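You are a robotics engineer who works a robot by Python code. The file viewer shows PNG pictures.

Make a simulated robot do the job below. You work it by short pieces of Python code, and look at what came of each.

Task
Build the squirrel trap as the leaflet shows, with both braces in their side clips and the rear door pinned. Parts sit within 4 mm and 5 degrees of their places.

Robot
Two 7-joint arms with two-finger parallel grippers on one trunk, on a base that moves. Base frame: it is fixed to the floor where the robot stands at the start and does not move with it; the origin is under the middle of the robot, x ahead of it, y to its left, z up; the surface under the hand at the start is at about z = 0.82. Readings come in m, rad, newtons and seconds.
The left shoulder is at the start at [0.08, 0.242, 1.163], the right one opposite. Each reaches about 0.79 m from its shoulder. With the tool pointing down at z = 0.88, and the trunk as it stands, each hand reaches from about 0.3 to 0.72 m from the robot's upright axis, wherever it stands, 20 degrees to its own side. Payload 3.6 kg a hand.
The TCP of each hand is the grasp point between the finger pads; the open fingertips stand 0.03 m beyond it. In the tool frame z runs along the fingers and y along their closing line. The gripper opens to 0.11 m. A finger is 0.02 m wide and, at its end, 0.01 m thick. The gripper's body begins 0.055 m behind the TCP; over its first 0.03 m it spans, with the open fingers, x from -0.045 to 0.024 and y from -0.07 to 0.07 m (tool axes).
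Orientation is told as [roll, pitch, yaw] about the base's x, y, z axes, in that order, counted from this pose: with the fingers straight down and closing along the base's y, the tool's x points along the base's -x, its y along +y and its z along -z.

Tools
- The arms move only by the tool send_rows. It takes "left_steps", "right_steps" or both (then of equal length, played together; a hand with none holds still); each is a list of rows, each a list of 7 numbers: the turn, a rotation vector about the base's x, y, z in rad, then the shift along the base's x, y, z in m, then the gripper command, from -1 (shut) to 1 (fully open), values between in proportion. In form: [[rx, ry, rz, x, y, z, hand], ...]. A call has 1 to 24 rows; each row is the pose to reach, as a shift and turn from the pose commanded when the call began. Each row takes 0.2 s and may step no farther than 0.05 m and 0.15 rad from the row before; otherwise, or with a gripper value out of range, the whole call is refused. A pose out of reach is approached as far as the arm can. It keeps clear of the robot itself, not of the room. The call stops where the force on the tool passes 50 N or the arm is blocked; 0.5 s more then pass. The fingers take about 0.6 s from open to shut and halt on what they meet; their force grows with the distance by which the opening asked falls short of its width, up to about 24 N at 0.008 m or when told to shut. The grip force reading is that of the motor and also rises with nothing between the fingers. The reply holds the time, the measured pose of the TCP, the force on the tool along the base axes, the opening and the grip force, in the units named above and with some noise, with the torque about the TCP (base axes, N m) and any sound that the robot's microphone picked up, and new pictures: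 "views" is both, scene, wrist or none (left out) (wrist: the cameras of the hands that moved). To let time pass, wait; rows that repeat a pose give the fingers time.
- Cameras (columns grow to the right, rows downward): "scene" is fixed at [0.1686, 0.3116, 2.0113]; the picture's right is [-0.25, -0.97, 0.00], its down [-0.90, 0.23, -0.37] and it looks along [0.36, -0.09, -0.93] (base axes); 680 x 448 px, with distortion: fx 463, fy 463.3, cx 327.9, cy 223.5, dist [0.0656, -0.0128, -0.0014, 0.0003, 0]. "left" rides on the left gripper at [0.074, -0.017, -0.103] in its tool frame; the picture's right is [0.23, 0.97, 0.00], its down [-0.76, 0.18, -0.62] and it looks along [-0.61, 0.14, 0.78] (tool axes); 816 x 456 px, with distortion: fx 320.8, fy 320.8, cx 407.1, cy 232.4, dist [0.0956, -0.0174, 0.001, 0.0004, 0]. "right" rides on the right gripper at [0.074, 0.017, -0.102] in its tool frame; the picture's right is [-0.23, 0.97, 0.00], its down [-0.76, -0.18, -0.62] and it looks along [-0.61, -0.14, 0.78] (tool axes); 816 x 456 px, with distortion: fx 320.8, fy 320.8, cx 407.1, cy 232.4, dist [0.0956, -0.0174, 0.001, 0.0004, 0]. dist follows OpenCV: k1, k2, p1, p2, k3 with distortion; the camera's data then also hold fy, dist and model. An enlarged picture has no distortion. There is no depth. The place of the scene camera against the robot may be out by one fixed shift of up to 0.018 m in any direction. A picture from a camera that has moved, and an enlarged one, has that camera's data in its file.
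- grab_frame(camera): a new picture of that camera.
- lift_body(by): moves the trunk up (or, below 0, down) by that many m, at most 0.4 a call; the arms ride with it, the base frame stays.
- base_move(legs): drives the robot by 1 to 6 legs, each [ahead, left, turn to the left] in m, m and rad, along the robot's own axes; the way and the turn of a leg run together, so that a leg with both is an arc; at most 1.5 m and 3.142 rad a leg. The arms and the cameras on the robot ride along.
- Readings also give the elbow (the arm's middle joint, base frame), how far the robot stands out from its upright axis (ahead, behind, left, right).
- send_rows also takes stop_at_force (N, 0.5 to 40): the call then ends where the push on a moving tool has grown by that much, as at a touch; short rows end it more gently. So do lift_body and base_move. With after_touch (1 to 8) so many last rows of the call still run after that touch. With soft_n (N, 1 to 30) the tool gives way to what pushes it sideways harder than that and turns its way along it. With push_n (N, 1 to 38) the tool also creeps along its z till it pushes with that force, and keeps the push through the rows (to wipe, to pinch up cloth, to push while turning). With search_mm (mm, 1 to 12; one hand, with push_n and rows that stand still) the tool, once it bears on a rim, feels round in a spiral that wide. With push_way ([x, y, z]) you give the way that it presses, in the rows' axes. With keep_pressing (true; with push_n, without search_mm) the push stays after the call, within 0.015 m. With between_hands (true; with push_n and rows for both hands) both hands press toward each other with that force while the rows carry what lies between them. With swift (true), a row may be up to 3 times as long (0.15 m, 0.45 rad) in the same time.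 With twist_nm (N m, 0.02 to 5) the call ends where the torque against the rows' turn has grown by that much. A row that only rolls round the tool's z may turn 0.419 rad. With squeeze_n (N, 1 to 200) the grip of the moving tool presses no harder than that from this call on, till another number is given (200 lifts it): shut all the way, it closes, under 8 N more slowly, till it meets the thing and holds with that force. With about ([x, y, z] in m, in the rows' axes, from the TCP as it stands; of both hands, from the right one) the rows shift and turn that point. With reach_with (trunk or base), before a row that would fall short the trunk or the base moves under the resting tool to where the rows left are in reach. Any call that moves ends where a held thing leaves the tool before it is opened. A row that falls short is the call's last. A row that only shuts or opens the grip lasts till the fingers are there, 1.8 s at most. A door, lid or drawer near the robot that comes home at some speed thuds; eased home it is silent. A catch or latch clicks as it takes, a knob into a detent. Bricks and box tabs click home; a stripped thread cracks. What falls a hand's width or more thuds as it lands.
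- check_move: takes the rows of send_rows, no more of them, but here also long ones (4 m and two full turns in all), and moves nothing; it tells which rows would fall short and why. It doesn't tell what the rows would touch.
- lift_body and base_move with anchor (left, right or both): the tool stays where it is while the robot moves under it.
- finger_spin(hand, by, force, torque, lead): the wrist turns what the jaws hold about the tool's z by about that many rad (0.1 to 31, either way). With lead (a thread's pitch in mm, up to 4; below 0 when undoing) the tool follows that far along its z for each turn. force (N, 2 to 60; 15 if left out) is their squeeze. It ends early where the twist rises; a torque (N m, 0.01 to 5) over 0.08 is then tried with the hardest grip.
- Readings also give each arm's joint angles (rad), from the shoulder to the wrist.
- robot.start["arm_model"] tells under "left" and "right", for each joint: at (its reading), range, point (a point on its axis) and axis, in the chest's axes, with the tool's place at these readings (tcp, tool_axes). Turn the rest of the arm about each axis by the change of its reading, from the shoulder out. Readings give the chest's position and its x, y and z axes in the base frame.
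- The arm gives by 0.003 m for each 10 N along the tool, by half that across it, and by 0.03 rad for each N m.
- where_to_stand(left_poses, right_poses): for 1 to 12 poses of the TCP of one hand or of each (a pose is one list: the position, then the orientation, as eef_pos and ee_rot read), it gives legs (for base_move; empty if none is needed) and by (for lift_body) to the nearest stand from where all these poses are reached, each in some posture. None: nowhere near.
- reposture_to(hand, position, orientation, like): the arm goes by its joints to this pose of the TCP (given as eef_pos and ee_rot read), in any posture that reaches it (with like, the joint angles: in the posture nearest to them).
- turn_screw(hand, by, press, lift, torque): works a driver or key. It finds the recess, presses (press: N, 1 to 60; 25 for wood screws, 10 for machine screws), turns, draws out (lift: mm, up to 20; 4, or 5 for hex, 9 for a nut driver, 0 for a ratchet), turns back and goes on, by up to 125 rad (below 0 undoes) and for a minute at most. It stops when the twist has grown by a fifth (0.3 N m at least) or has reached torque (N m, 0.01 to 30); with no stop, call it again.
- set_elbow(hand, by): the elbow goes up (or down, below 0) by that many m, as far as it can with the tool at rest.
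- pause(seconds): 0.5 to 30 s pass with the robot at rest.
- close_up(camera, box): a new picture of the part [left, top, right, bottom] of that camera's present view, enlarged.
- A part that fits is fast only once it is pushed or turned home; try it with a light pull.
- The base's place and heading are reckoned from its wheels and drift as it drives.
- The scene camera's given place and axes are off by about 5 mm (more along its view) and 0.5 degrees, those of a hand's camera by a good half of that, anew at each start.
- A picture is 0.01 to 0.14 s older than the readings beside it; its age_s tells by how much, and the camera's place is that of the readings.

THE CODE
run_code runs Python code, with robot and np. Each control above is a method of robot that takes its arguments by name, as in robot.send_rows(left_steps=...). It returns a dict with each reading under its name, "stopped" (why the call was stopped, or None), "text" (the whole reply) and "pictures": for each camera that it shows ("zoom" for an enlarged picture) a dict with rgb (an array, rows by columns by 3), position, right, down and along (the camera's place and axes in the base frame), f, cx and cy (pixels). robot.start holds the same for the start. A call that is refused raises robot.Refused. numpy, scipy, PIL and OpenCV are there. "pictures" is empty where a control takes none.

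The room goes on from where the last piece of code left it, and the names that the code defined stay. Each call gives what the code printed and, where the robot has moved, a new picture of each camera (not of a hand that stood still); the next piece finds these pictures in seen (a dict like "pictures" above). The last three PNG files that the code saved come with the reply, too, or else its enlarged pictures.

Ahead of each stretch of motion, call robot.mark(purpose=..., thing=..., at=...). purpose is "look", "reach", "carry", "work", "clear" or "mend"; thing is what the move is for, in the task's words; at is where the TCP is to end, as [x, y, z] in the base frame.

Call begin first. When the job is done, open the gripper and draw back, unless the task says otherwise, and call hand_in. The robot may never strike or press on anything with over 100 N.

Request:
begin()

```text
The code runs in /workdir/runs/start0.
time_s: 0.0
left_eef_pos: [0.3793, 0.3309, 1.1722]
left_ee_rot: [0.0, -0.002, 0.0]
left_force: [-0.5, -0.3, 0.1]
left_ft_torque: [0.01, 0.03, 0.03]
left_opening: 0.1097
left_grip_force: 0.2
left_joint angles: [0.073, 2.274, 0.394, 2.016, 2.861, -1.782, 1.145]
left_elbow: [0.1247, 0.4715, 1.3691]
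right_eef_pos: [0.4115, -0.0097, 1.1314]
right_ee_rot: [-0.001, 0.0, -0.001]
right_force: [0.3, -0.2, 0.9]
right_ft_torque: [-0.03, 0.03, 0.02]
right_opening: 0.1097
right_grip_force: 0.1
right_joint angles: [2.238, 0.257, -1.63, 1.726, -1.696, 1.908, -2.302]
right_elbow: [0.3529, -0.2928, 1.3081]
trunk travel left (down, up): [-0.279, 0.484]
robot x, y, heading: [0.0027, 0.0025, -0.0]
stands out: [0.471, 0.275, 0.552, 0.346]
chest position: [0.0605, -0.0004, 1.1663]
chest axes: [[0.986, 0.0, -0.167], [0.0, 1.0, -0.0001], [0.167, 0.0001, 0.986]]
at 0 s; pictures: scene, right, left
```

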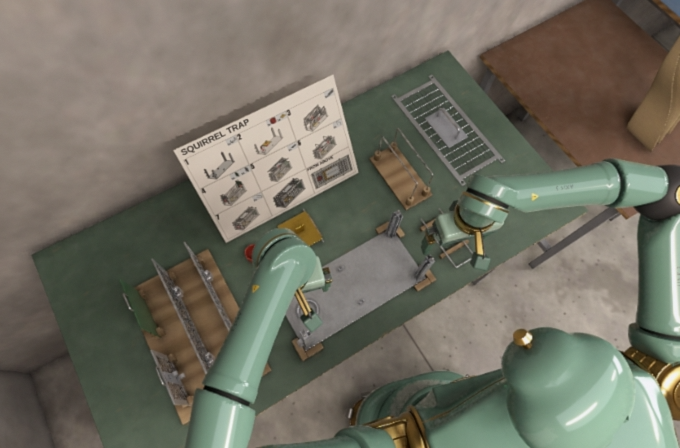

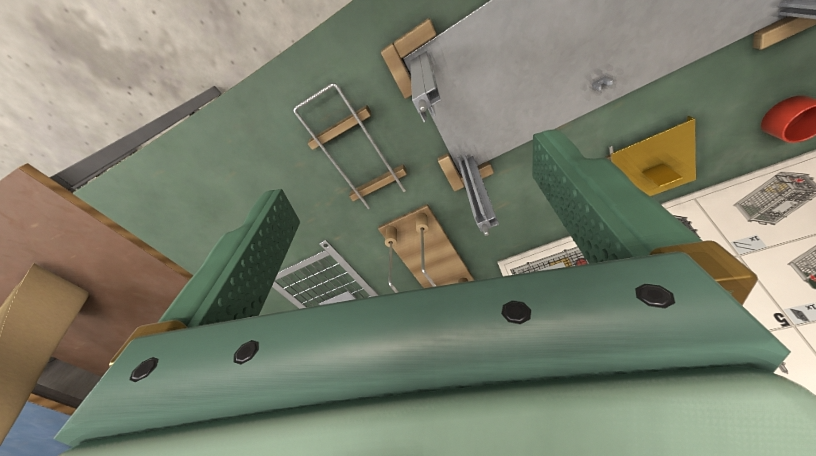

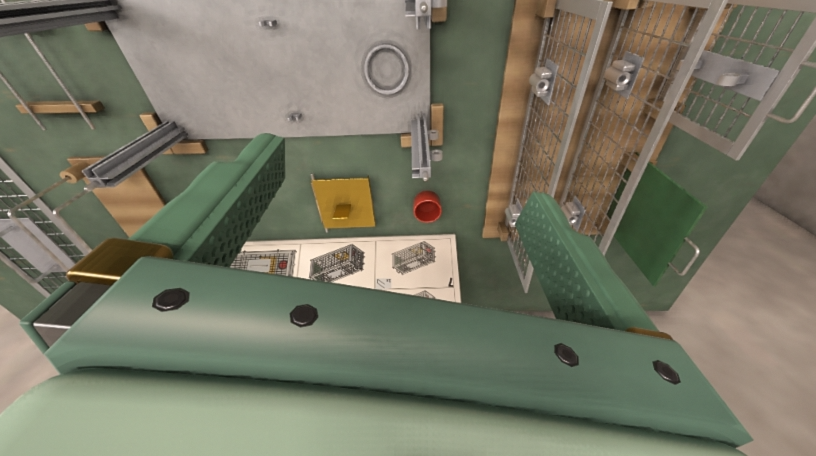

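```python
from PIL import Image
import cv2, os, json
print(os.getcwd())
print(robot.start.keys())
print(robot.start['arm_model'])
for k,v in robot.start['pictures'].items():
    print(k,{a:b for a,b in v.items() if a!='rgb'})
r=robot.close_up(camera='scene',box=[165,65,365,250])
z=r['pictures']['zoom']; print({a:b for a,b in z.items() if a!='rgb'}, z['rgb'].shape)
Image.fromarray(z['rgb']).save('leaf.png')
```

```text
/workdir/runs/start0
dict_keys(['stopped', 'text', 'time_s', 'left_eef_pos', 'left_ee_rot', 'left_force', 'left_ft_torque', 'left_opening', 'left_grip_force', 'left_joint angles', 'left_elbow', 'right_eef_pos', 'right_ee_rot', 'right_force', 'right_ft_torque', 'right_opening', 'right_grip_force', 'right_joint angles', 'right_elbow', 'trunk travel left (down, up)', 'robot x, y, heading', 'stands out', 'chest position', 'chest axes', 'pictures', 'arm_model'])
{'left': {'at': [0.0733, 2.27347, 0.39427, 2.01551, 2.8599, -1.78181, 1.14424], 'range': [[-1.15192, 2.96706], [-0.40143, 2.56563], [-2.56563, 2.56563], [0.03491, 2.51327], [-2.86234, 2.86234], [-2.86234, 2.86234], [-3.00197, 3.00197]], 'point': [[0.0194, 0.1735, 0.0002], [0.0194, 0.2415, 0.0002], [0.0149, 0.313, 0.0606], [0.0307, 0.4724, 0.2119], [0.1175, 0.4384, 0.2378], [0.2804, 0.3302, 0.2472], [0.2897, 0.3303, 0.193]], 'axis': [[0.0, -1.0, -0.0001], [0.9973, 0.0, 0.0737], [0.0477, -0.763, -0.6446], [0.4351, 0.5968, -0.6742], [-0.8322, 0.5524, -0.048], [-0.8609, -0.3601, 0.3594], [-0.1692, -0.0006, 0.9856]], 'slides': [False, False, False, False, False, False, False], 'tcp': [0.3126, 0.3303, 0.0599], 'tool_axes': [[-0.9856, -0.002, -0.1692], [-0.0021, 1.0, 0.0003], [0.1692, 0.0006, -0.9856]]}, 'right': {'at': [2.23838, 0.25656, -1.63014, 1.72526, -1.69611, 1.90712, -2.30226], 'range': [[-1.15192, 2.96706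], [-0.40143, 2.56563], [-2.56563, 2.56563], [0.03491, 2.51327], [-2.86234, 2.86234], [-2.86234, 2.86234], [-3.00197, 3.00197]], 'point': [[0.0194, -0.1738, 0.0002], [0.0194, -0.2419, 0.0002], [0.0905, -0.2656, 0.0562], [0.2632, -0.2929, 0.1903], [0.2968, -0.2044, 0.2096], [0.3195, -0.0099, 0.213], [0.3286, -0.0099, 0.1587]], 'axis': [[0.0, -1.0, -0.0001], [0.6194, 0.0001, -0.785], [0.7594, -0.2538, 0.5991], [-0.6065, 0.0572, 0.793], [0.1158, 0.9931, 0.017], [-0.5522, 0.5783, -0.6005], [0.1667, 0.0002, -0.986]], 'slides': [False, False, False, False, False, False, False], 'tcp': [0.3511, -0.0098, 0.0256], 'tool_axes': [[-0.986, -0.0004, -0.1667], [-0.0004, 1.0, 0.0001], [0.1667, 0.0002, -0.986]]}}
scene {'position': array([0.1686, 0.3116, 2.0113]), 'right': array([-0.2508, -0.968 ,  0.    ]), 'down': array([-0.9004,  0.2333, -0.3671]), 'along': array([ 0.3554, -0.0921, -0.9302]), 'f': 463.0, 'cx': 327.9, 'cy': 223.5, 'fy': 463.3, 'dist': array([ 0.0656, -0.0128, -0.0014,  0.0003,  0.    ]), 'model': 'radial', 'age_s': 0.091}
right {'position': array([0.3386, 0.0082, 1.2332]), 'right': array([ 2.262e-01,  9.740e-01, -4.000e-04]), 'down': array([ 0.7626, -0.1768,  0.6222]), 'along': array([ 0.606 , -0.1411, -0.7828]), 'f': 320.8, 'cx': 407.1, 'cy': 232.4, 'fy': 320.8, 'dist': array([ 0.0956, -0.0174,  0.001 ,  0.0004,  0.    ]), 'model': 'radial', 'age_s': 0.027}
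left {'position': array([0.3057, 0.3134, 1.2731]), 'right': array([-2.304e-01,  9.731e-01,  8.000e-04]), 'down': array([0.759 , 0.1792, 0.6259]), 'along': array([ 0.6089,  0.1448, -0.7799]), 'f': 320.8, 'cx': 407.1, 'cy': 232.4, 'fy': 320.8, 'dist': array([ 0.0956, -0.0174,  0.001 ,  0.0004,  0.    ]), 'model': 'radial', 'age_s': 0.018}
{'position': array([0.1686, 0.3116, 2.0113]), 'right': array([-0.2508, -0.968 ,  0.    ]), 'down': array([-0.9004,  0.2333, -0.3671]), 'along': array([ 0.3554, -0.0921, -0.9302]), 'f': 1133.6, 'cx': 492.4, 'cy': 384.2, 'age_s': 0.091} (449, 680, 3)
at 0 s; pictures: leaf.png
```

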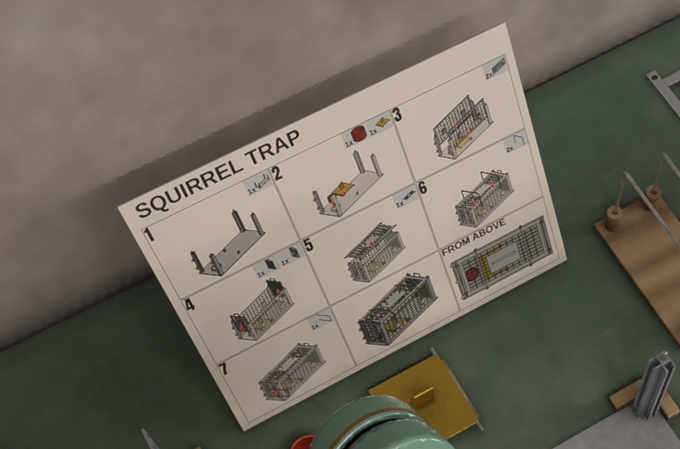

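```python
def zoom(cam,box,name=None,up=1):
    r=robot.close_up(camera=cam,box=[int(b) for b in box]); z=r['pictures']['zoom']
    if name:
        im=Image.fromarray(z['rgb'])
        if up!=1: im=im.resize((int(im.width*up),int(im.height*up)),Image.LANCZOS)
        im.save(name)
    return z
zs=[zoom('scene',[180,115,293,190],'a.png',2), zoom('scene',[240,78,353,153],'b.png',2), zoom('scene',[190,165,303,240],'c.png',2)]
print([ (z['f'],z['rgb'].shape) for z in zs])
```

```text
[(2783.0, (449, 680, 3)), (2796.3, (449, 680, 3)), (2780.0, (449, 680, 3))]
at 0 s; pictures: a.png, b.png, c.png
```

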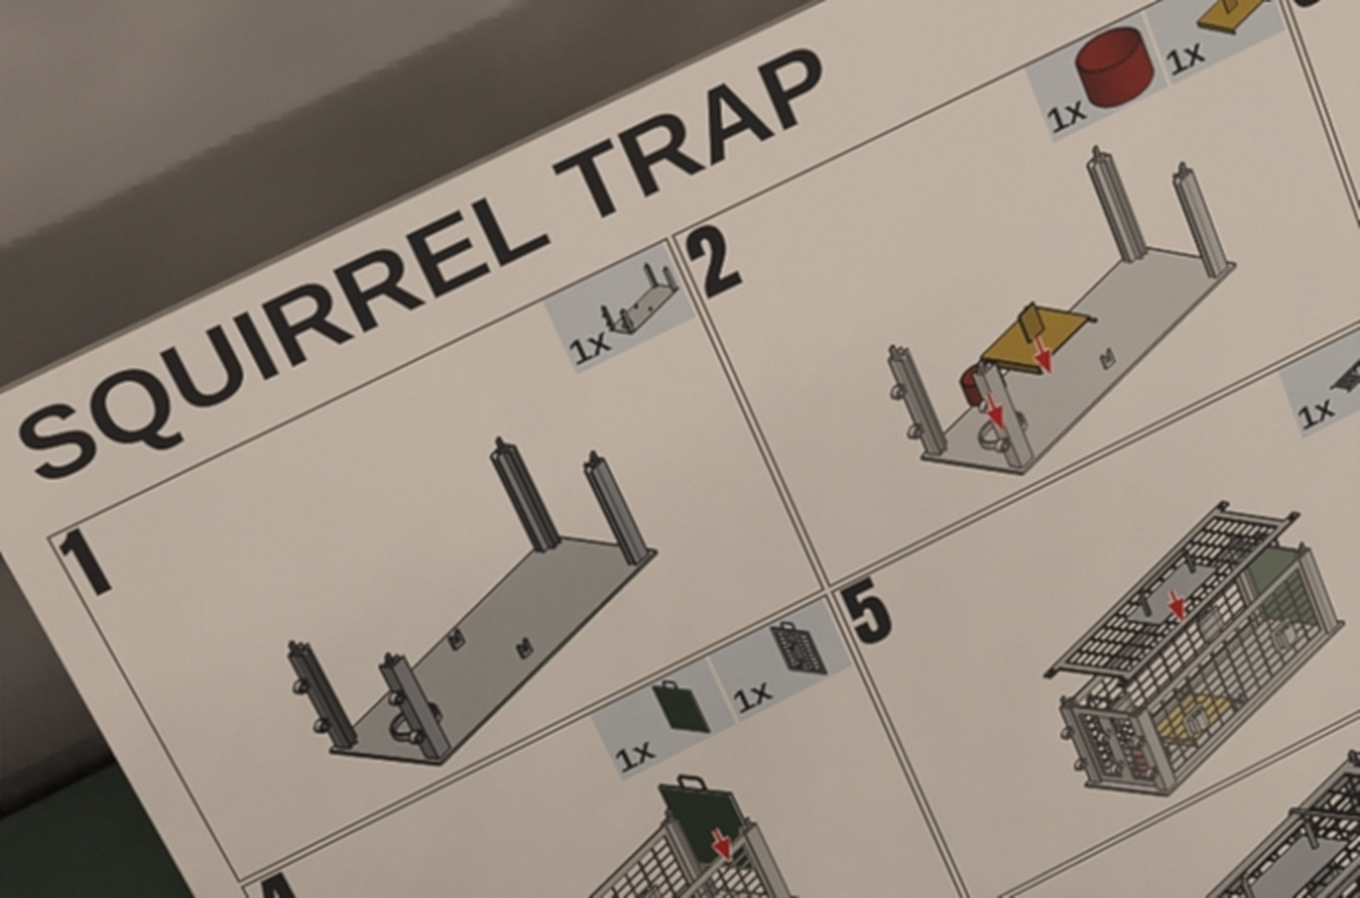

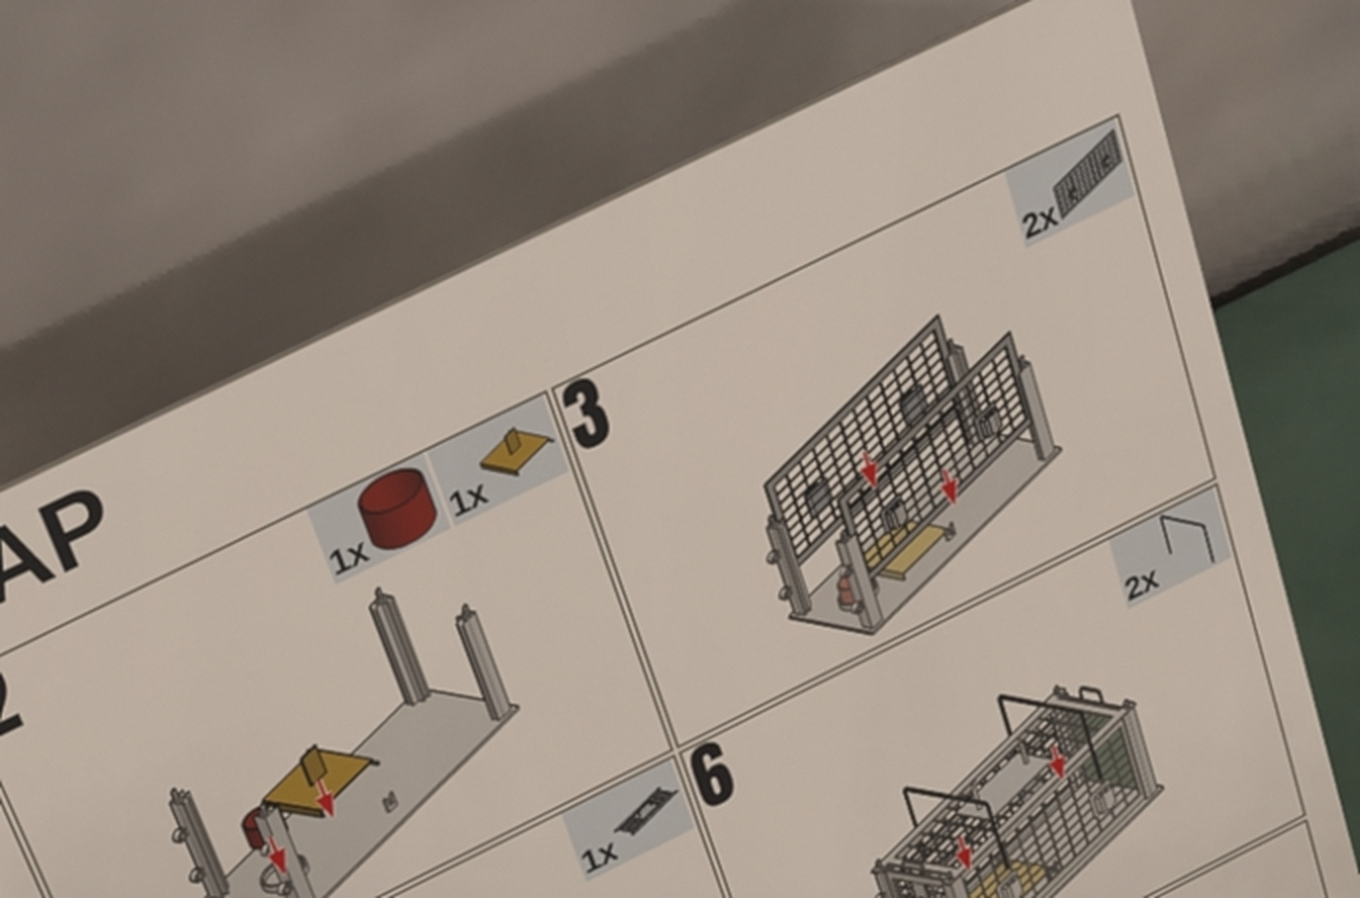

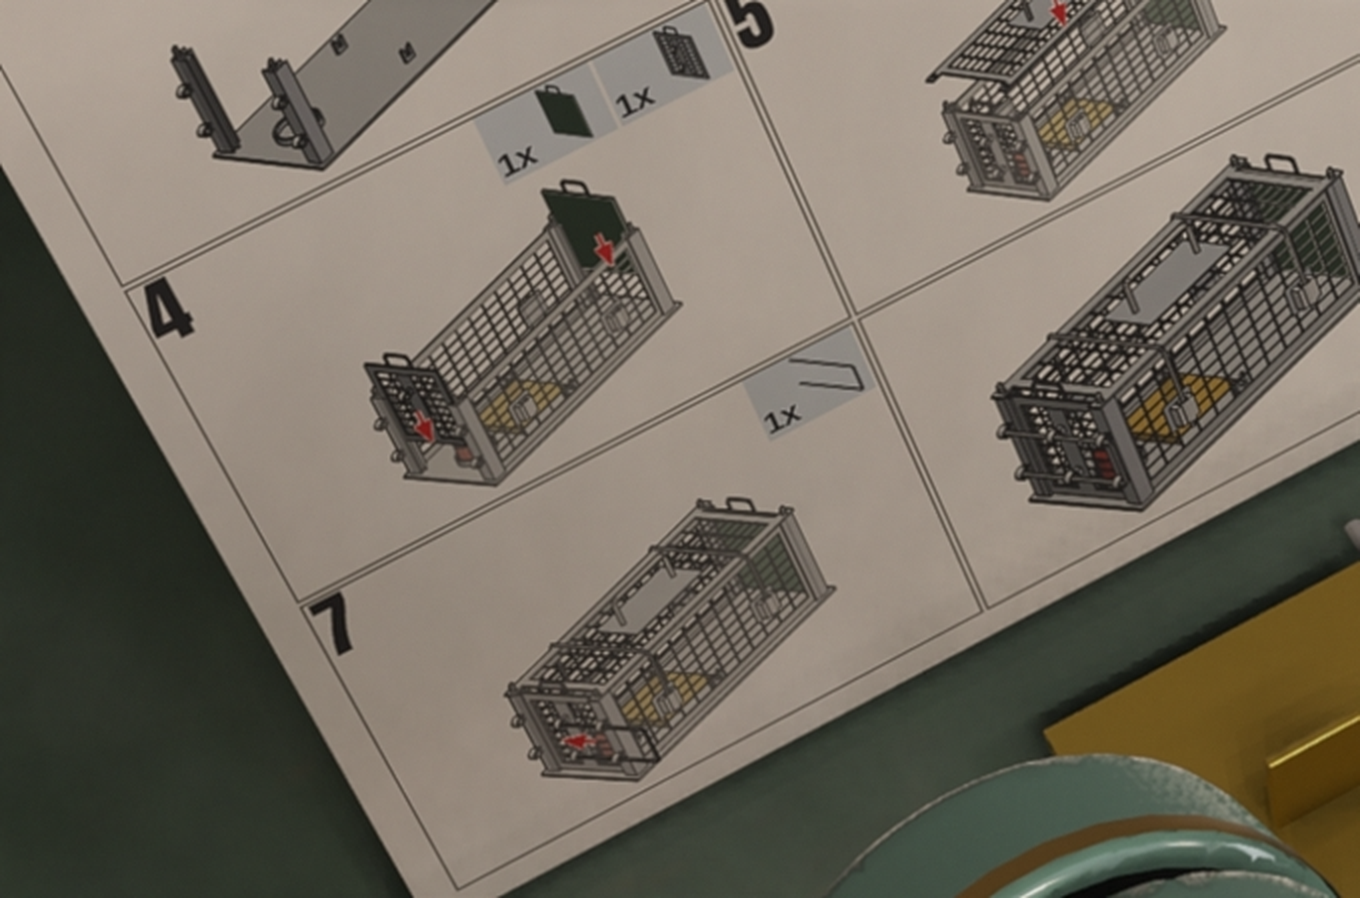

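```python
zs=[zoom('scene',[255,135,368,210],'a.png',2), zoom('scene',[110,235,290,425],'b.png',2), zoom('scene',[360,60,530,215],'c.png',2)]
```

```text
at 0 s; pictures: a.png, b.png, c.png
```

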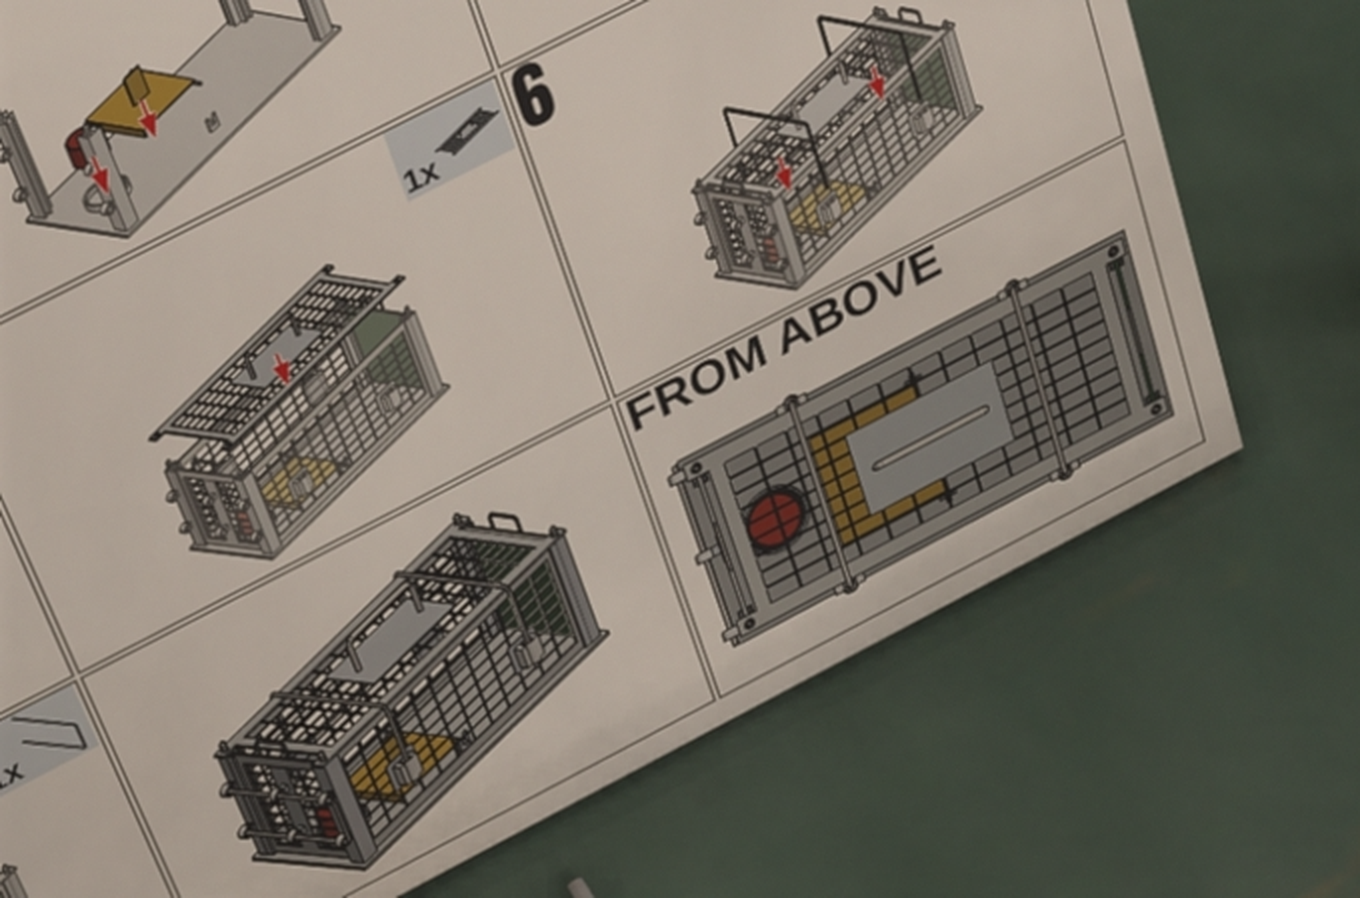

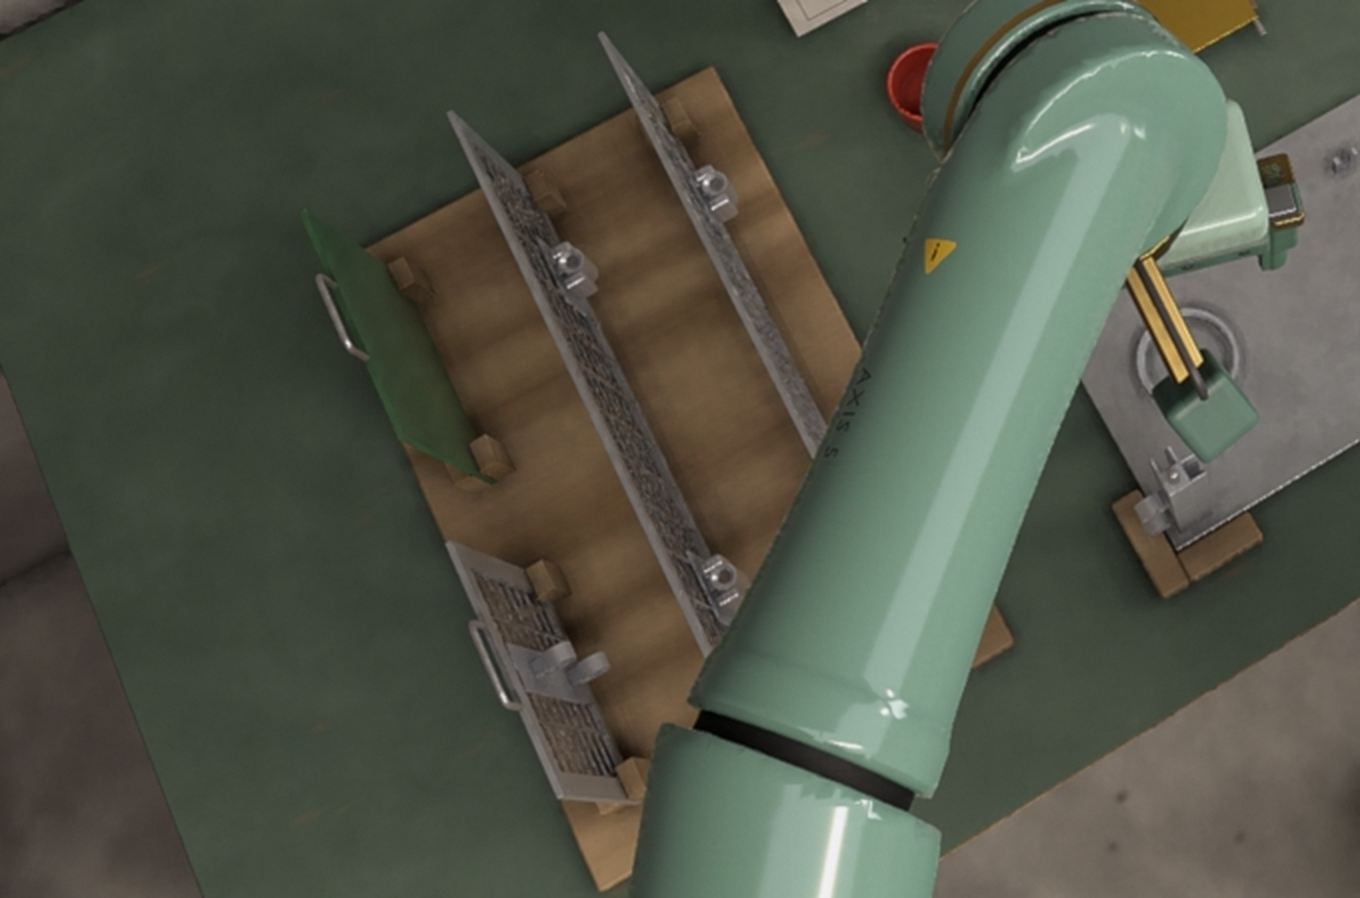

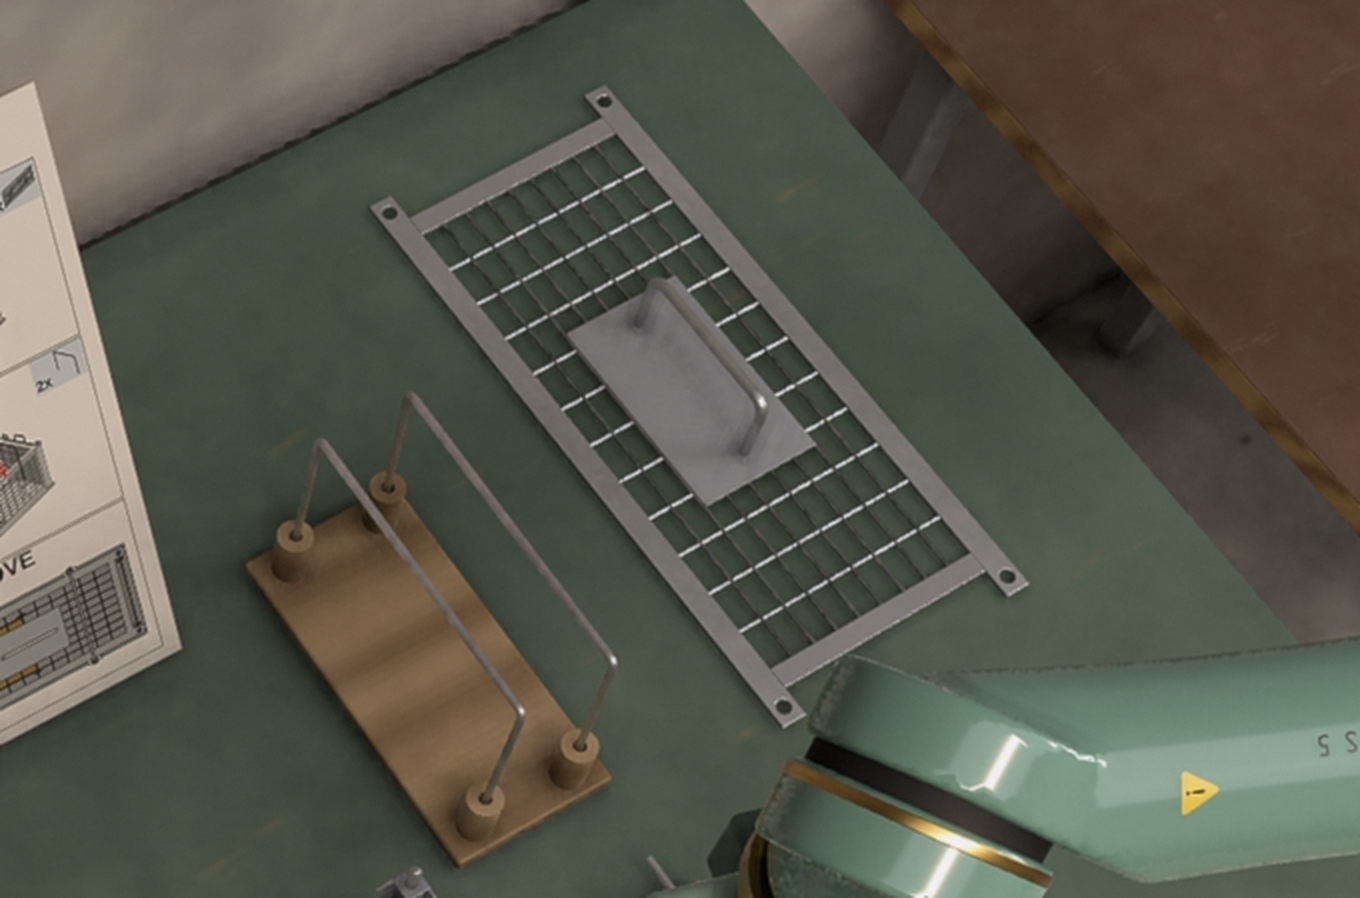

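```python
zs=[zoom('scene',[280,200,460,370],'a.png',2), zoom('left',[230,0,500,240],'b.png',2), zoom('right',[280,0,540,250],'c.png',2)]
for z in zs: print({a:b for a,b in z.items() if a!='rgb'}, z['rgb'].shape)
```

```text
{'position': array([0.1686, 0.3116, 2.0113]), 'right': array([-0.2508, -0.968 ,  0.    ]), 'down': array([-0.9004,  0.2333, -0.3671]), 'along': array([ 0.3554, -0.0921, -0.9302]), 'f': 1229.9, 'cx': 229.0, 'cy': 62.2, 'age_s': 0.091} (449, 680, 3)
{'position': array([0.3057, 0.3134, 1.2731]), 'right': array([-2.304e-01,  9.731e-01,  8.000e-04]), 'down': array([0.759 , 0.1792, 0.6259]), 'along': array([ 0.6089,  0.1448, -0.7799]), 'f': 629.1, 'cx': 486.9, 'cy': 437.6, 'age_s': 0.018} (453, 816, 3)
{'position': array([0.3386, 0.0082, 1.2332]), 'right': array([ 2.262e-01,  9.740e-01, -4.000e-04]), 'down': array([ 0.7626, -0.1768,  0.6222]), 'along': array([ 0.606 , -0.1411, -0.7828]), 'f': 602.3, 'cx': 402.8, 'cy': 419.5, 'age_s': 0.027} (453, 816, 3)
at 0 s; pictures: a.png, b.png, c.png
```

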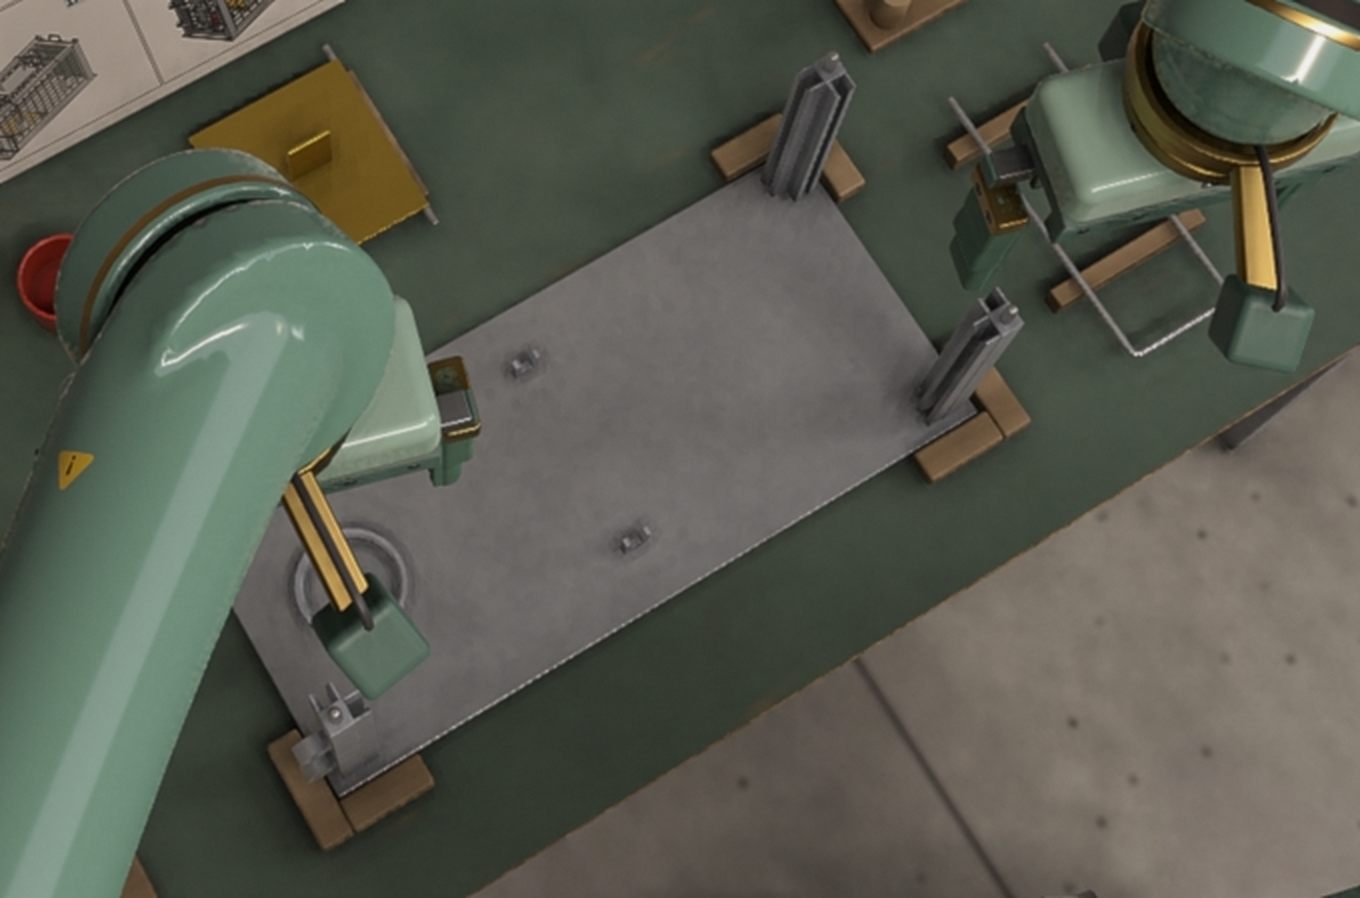

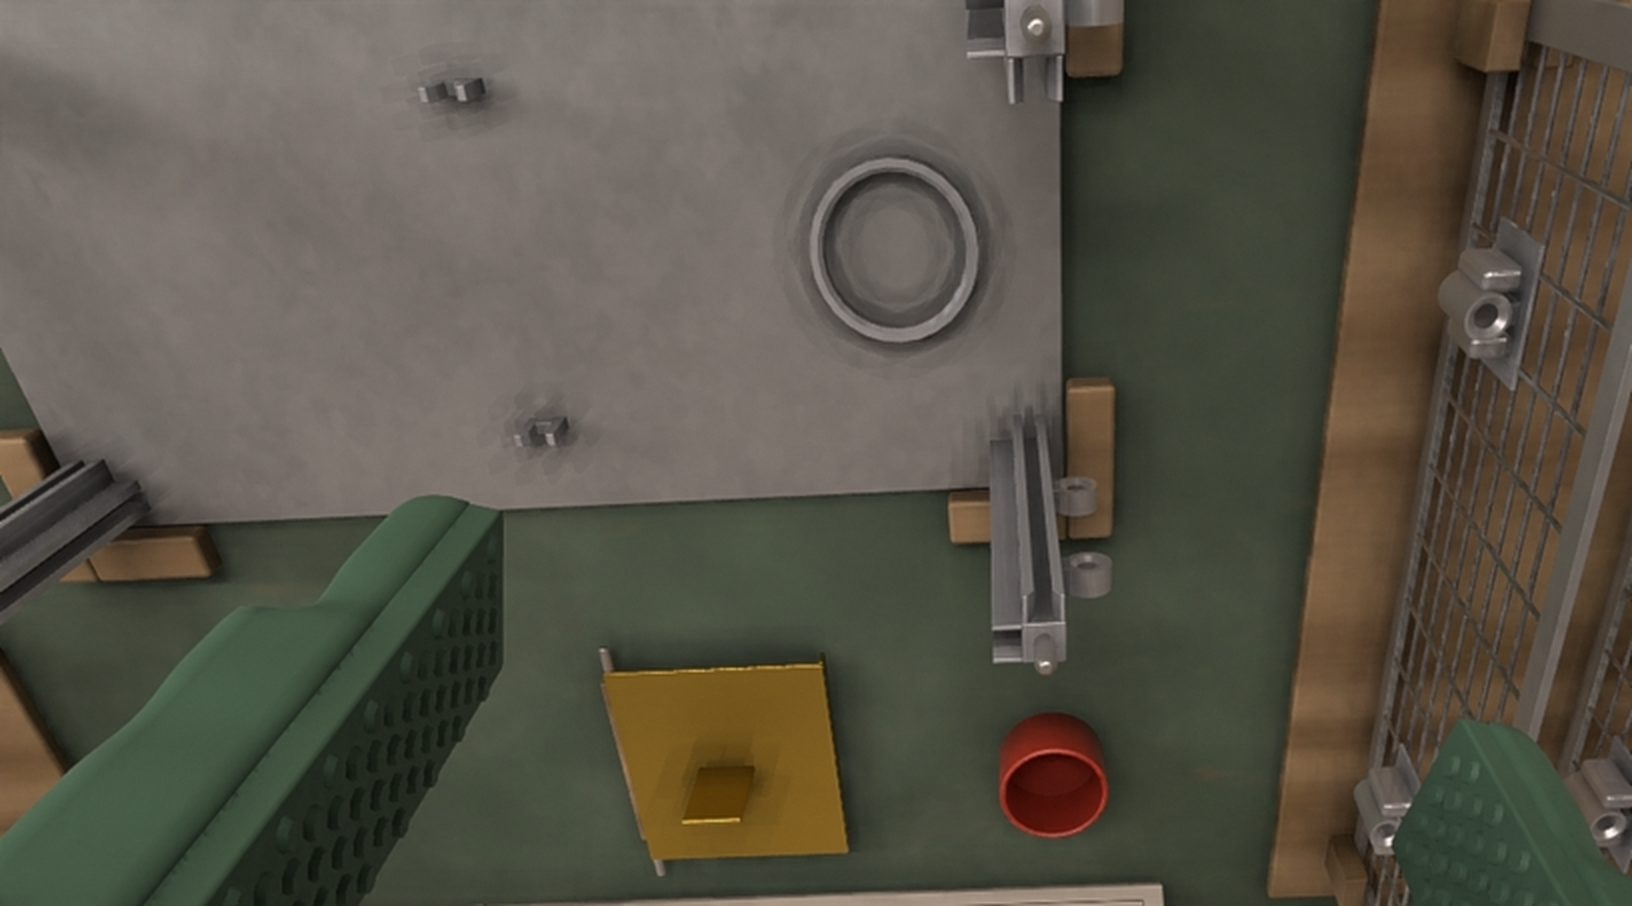

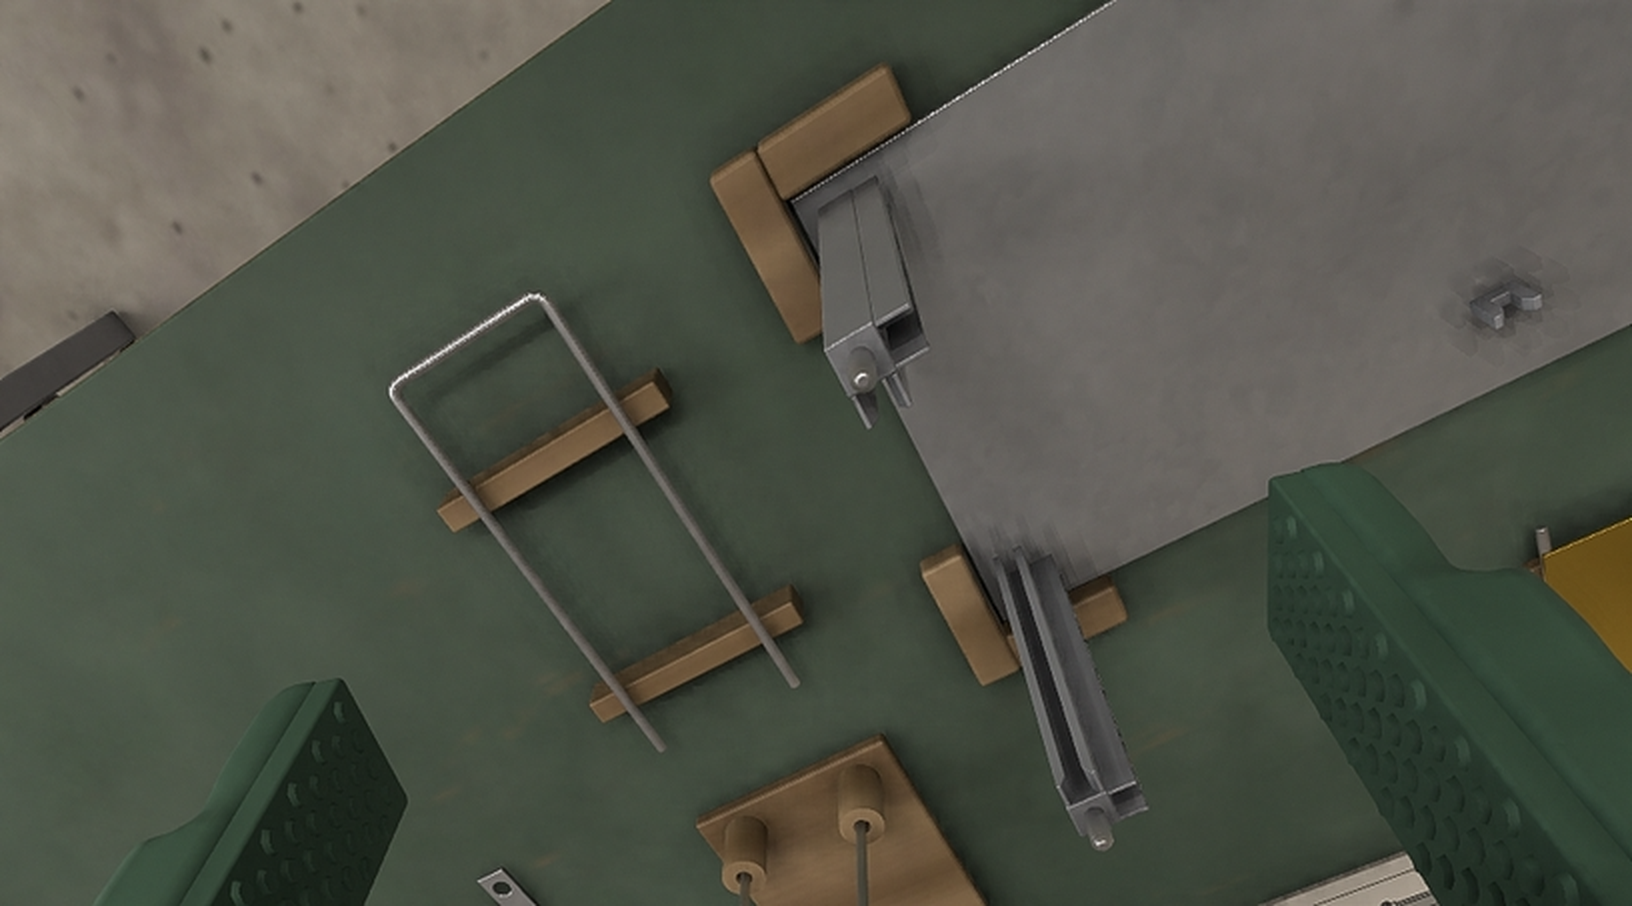

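```python
import pickle
from scipy.spatial.transform import Rotation as Rot
from scipy.optimize import least_squares
from PIL import ImageDraw
np.set_printoptions(precision=4,suppress=True,linewidth=160)
PICS={}
def reg(name,z,up=1):
    z=dict(z); z['up']=up; PICS[name]=z; return z
def zoom(cam,box,name=None,up=2,save=True):
    r=robot.close_up(camera=cam,box=[int(b) for b in box]); z=r['pictures']['zoom']
    if name:
        z=reg(name,z,up)
        if save: show(name)
    return z
def img(name):
    z=PICS[name]; im=Image.fromarray(z['rgb']); up=z['up']
    if up!=1: im=im.resize((int(im.width*up),int(im.height*up)),Image.LANCZOS)
    return im
def show(name,pts=None,segs=None,gain=None,fn=None):
    im=img(name)
    if gain: im=Image.fromarray(np.clip(np.asarray(im).astype(float)*gain,0,255).astype(np.uint8))
    d=ImageDraw.Draw(im)
    if segs is not None:
        for a,b in segs:
            d.line([tuple(proj(name,a)),tuple(proj(name,b))],fill=(0,255,255),width=1)
    if pts is not None:
        for p in pts:
            u,v=proj(name,p); d.line([u-5,v,u+5,v],fill=(255,0,255)); d.line([u,v-5,u,v+5],fill=(255,0,255))
    im.save((fn or name)+'.png')
def _z(z): return PICS[z] if isinstance(z,str) else z
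def camR(z):
    R=np.array([z['right'],z['down'],z['along']],float).T
    U,_,Vt=np.linalg.svd(R); return U@Vt
def Kof(z): return np.array([[z['f'],0,z['cx']],[0,z.get('fy',z['f']),z['cy']],[0,0,1.]])
def ray(z,u,v):
    z=_z(z); up=z.get('up',1); u=(u+.5)/up-.5; v=(v+.5)/up-.5
    if 'dist' in z and z['dist'] is not None:
        x,y=cv2.undistortPoints(np.array([[[u,v]]],float),Kof(z),np.array(z['dist'],float))[0,0]
    else: x=(u-z['cx'])/z['f']; y=(v-z['cy'])/z.get('fy',z['f'])
    d=camR(z)@np.array([x,y,1.]); return np.array(z['position'],float), d/np.linalg.norm(d)
def proj(z,P):
    z=_z(z); up=z.get('up',1); P=np.asarray(P,float)
    c=(P.reshape(-1,3)-z['position'])@camR(z)
    x=c[:,0]/c[:,2]; y=c[:,1]/c[:,2]
    if 'dist' in z and z['dist'] is not None:
        k1,k2,p1,p2,k3=z['dist']; r2=x*x+y*y; s=1+k1*r2+k2*r2**2+k3*r2**3
        x,y=x*s+2*p1*x*y+p2*(r2+2*x*x), y*s+p1*(r2+2*y*y)+2*p2*x*y
    uv=np.stack([x*z['f']+z['cx'],y*z.get('fy',z['f'])+z['cy']],1)
    uv=(uv+.5)*up-.5
    return uv.reshape(P.shape[:-1]+(2,))
def onz(z,u,v,h):
    o,d=ray(z,u,v); return o+d*(h-o[2])/d[2]
def tri(*obs):
    A=np.zeros((3,3)); b=np.zeros(3); rs=[ray(*o) for o in obs]
    for o,d in rs:
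        M=np.eye(3)-np.outer(d,d); A+=M; b+=M@o
    p=np.linalg.solve(A,b)
    return p,[round(1000*np.linalg.norm(np.cross(p-o,d)),1) for o,d in rs]
for k,v in robot.start['pictures'].items(): reg('st_'+k,v,2)
reg('S0',zs[0],2); reg('L0',zs[1],2); reg('R0',zs[2],2)
print('peg NR',tri(('S0',1010,312),('R0',861,380)))
print('peg FR',tri(('S0',834,57),('R0',1103,843)))
print('peg NL',tri(('S0',335,713),('L0',1036,26)))
print('fork far',tri(('L0',543,430),('R0',1507,300)), tri(('S0',523,361),('L0',543,430),('R0',1507,300)))
print('axle near',tri(('L0',604,651),('R0',1542,530)),tri(('S0',434,221),('L0',604,651),('R0',1542,530)))
print('axle far',tri(('S0',327,47),('L0',661,873)))
print('pin tip',tri(('S0',951,99),('R0',795,685)),tri(('S0',1046,45),('R0',662,750)))
print('pan corner',tri(('S0',981,410),('R0',792,202)))
zoom('left',[380,0,516,76],'L1'); zoom('left',[370,110,506,186],'L2'); zoom('right',[360,40,496,130],'R1')
```

```text
peg NR (array([0.4146, 0.0015, 0.9925]), [np.float64(0.7), np.float64(0.7)])
peg FR (array([0.5483, 0.0384, 0.9877]), [np.float64(1.1), np.float64(1.1)])
peg NL (array([0.3239, 0.3271, 0.9891]), [np.float64(3.7), np.float64(3.7)])
fork far (array([0.4909, 0.2013, 0.8276]), [np.float64(1.0), np.float64(1.0)]) (array([0.4897, 0.199 , 0.8307]), [np.float64(3.6), np.float64(3.2), np.float64(1.1)])
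axle near (array([0.5781, 0.2258, 0.8228]), [np.float64(0.7), np.float64(0.7)]) (array([0.5747, 0.2232, 0.8272]), [np.float64(3.8), np.float64(3.8), np.float64(0.0)])
axle far (array([0.6787, 0.2544, 0.8336]), [np.float64(4.0), np.float64(4.0)])
pin tip (array([ 0.5613, -0.0482,  0.8542]), [np.float64(0.5), np.float64(0.5)]) (array([ 0.5772, -0.1041,  0.8551]), [np.float64(0.8), np.float64(0.8)])
pan corner (array([ 0.4067, -0.0124,  0.8467]), [np.float64(1.3), np.float64(1.3)])
at 0 s; pictures: L1.png, L2.png, R1.png
```

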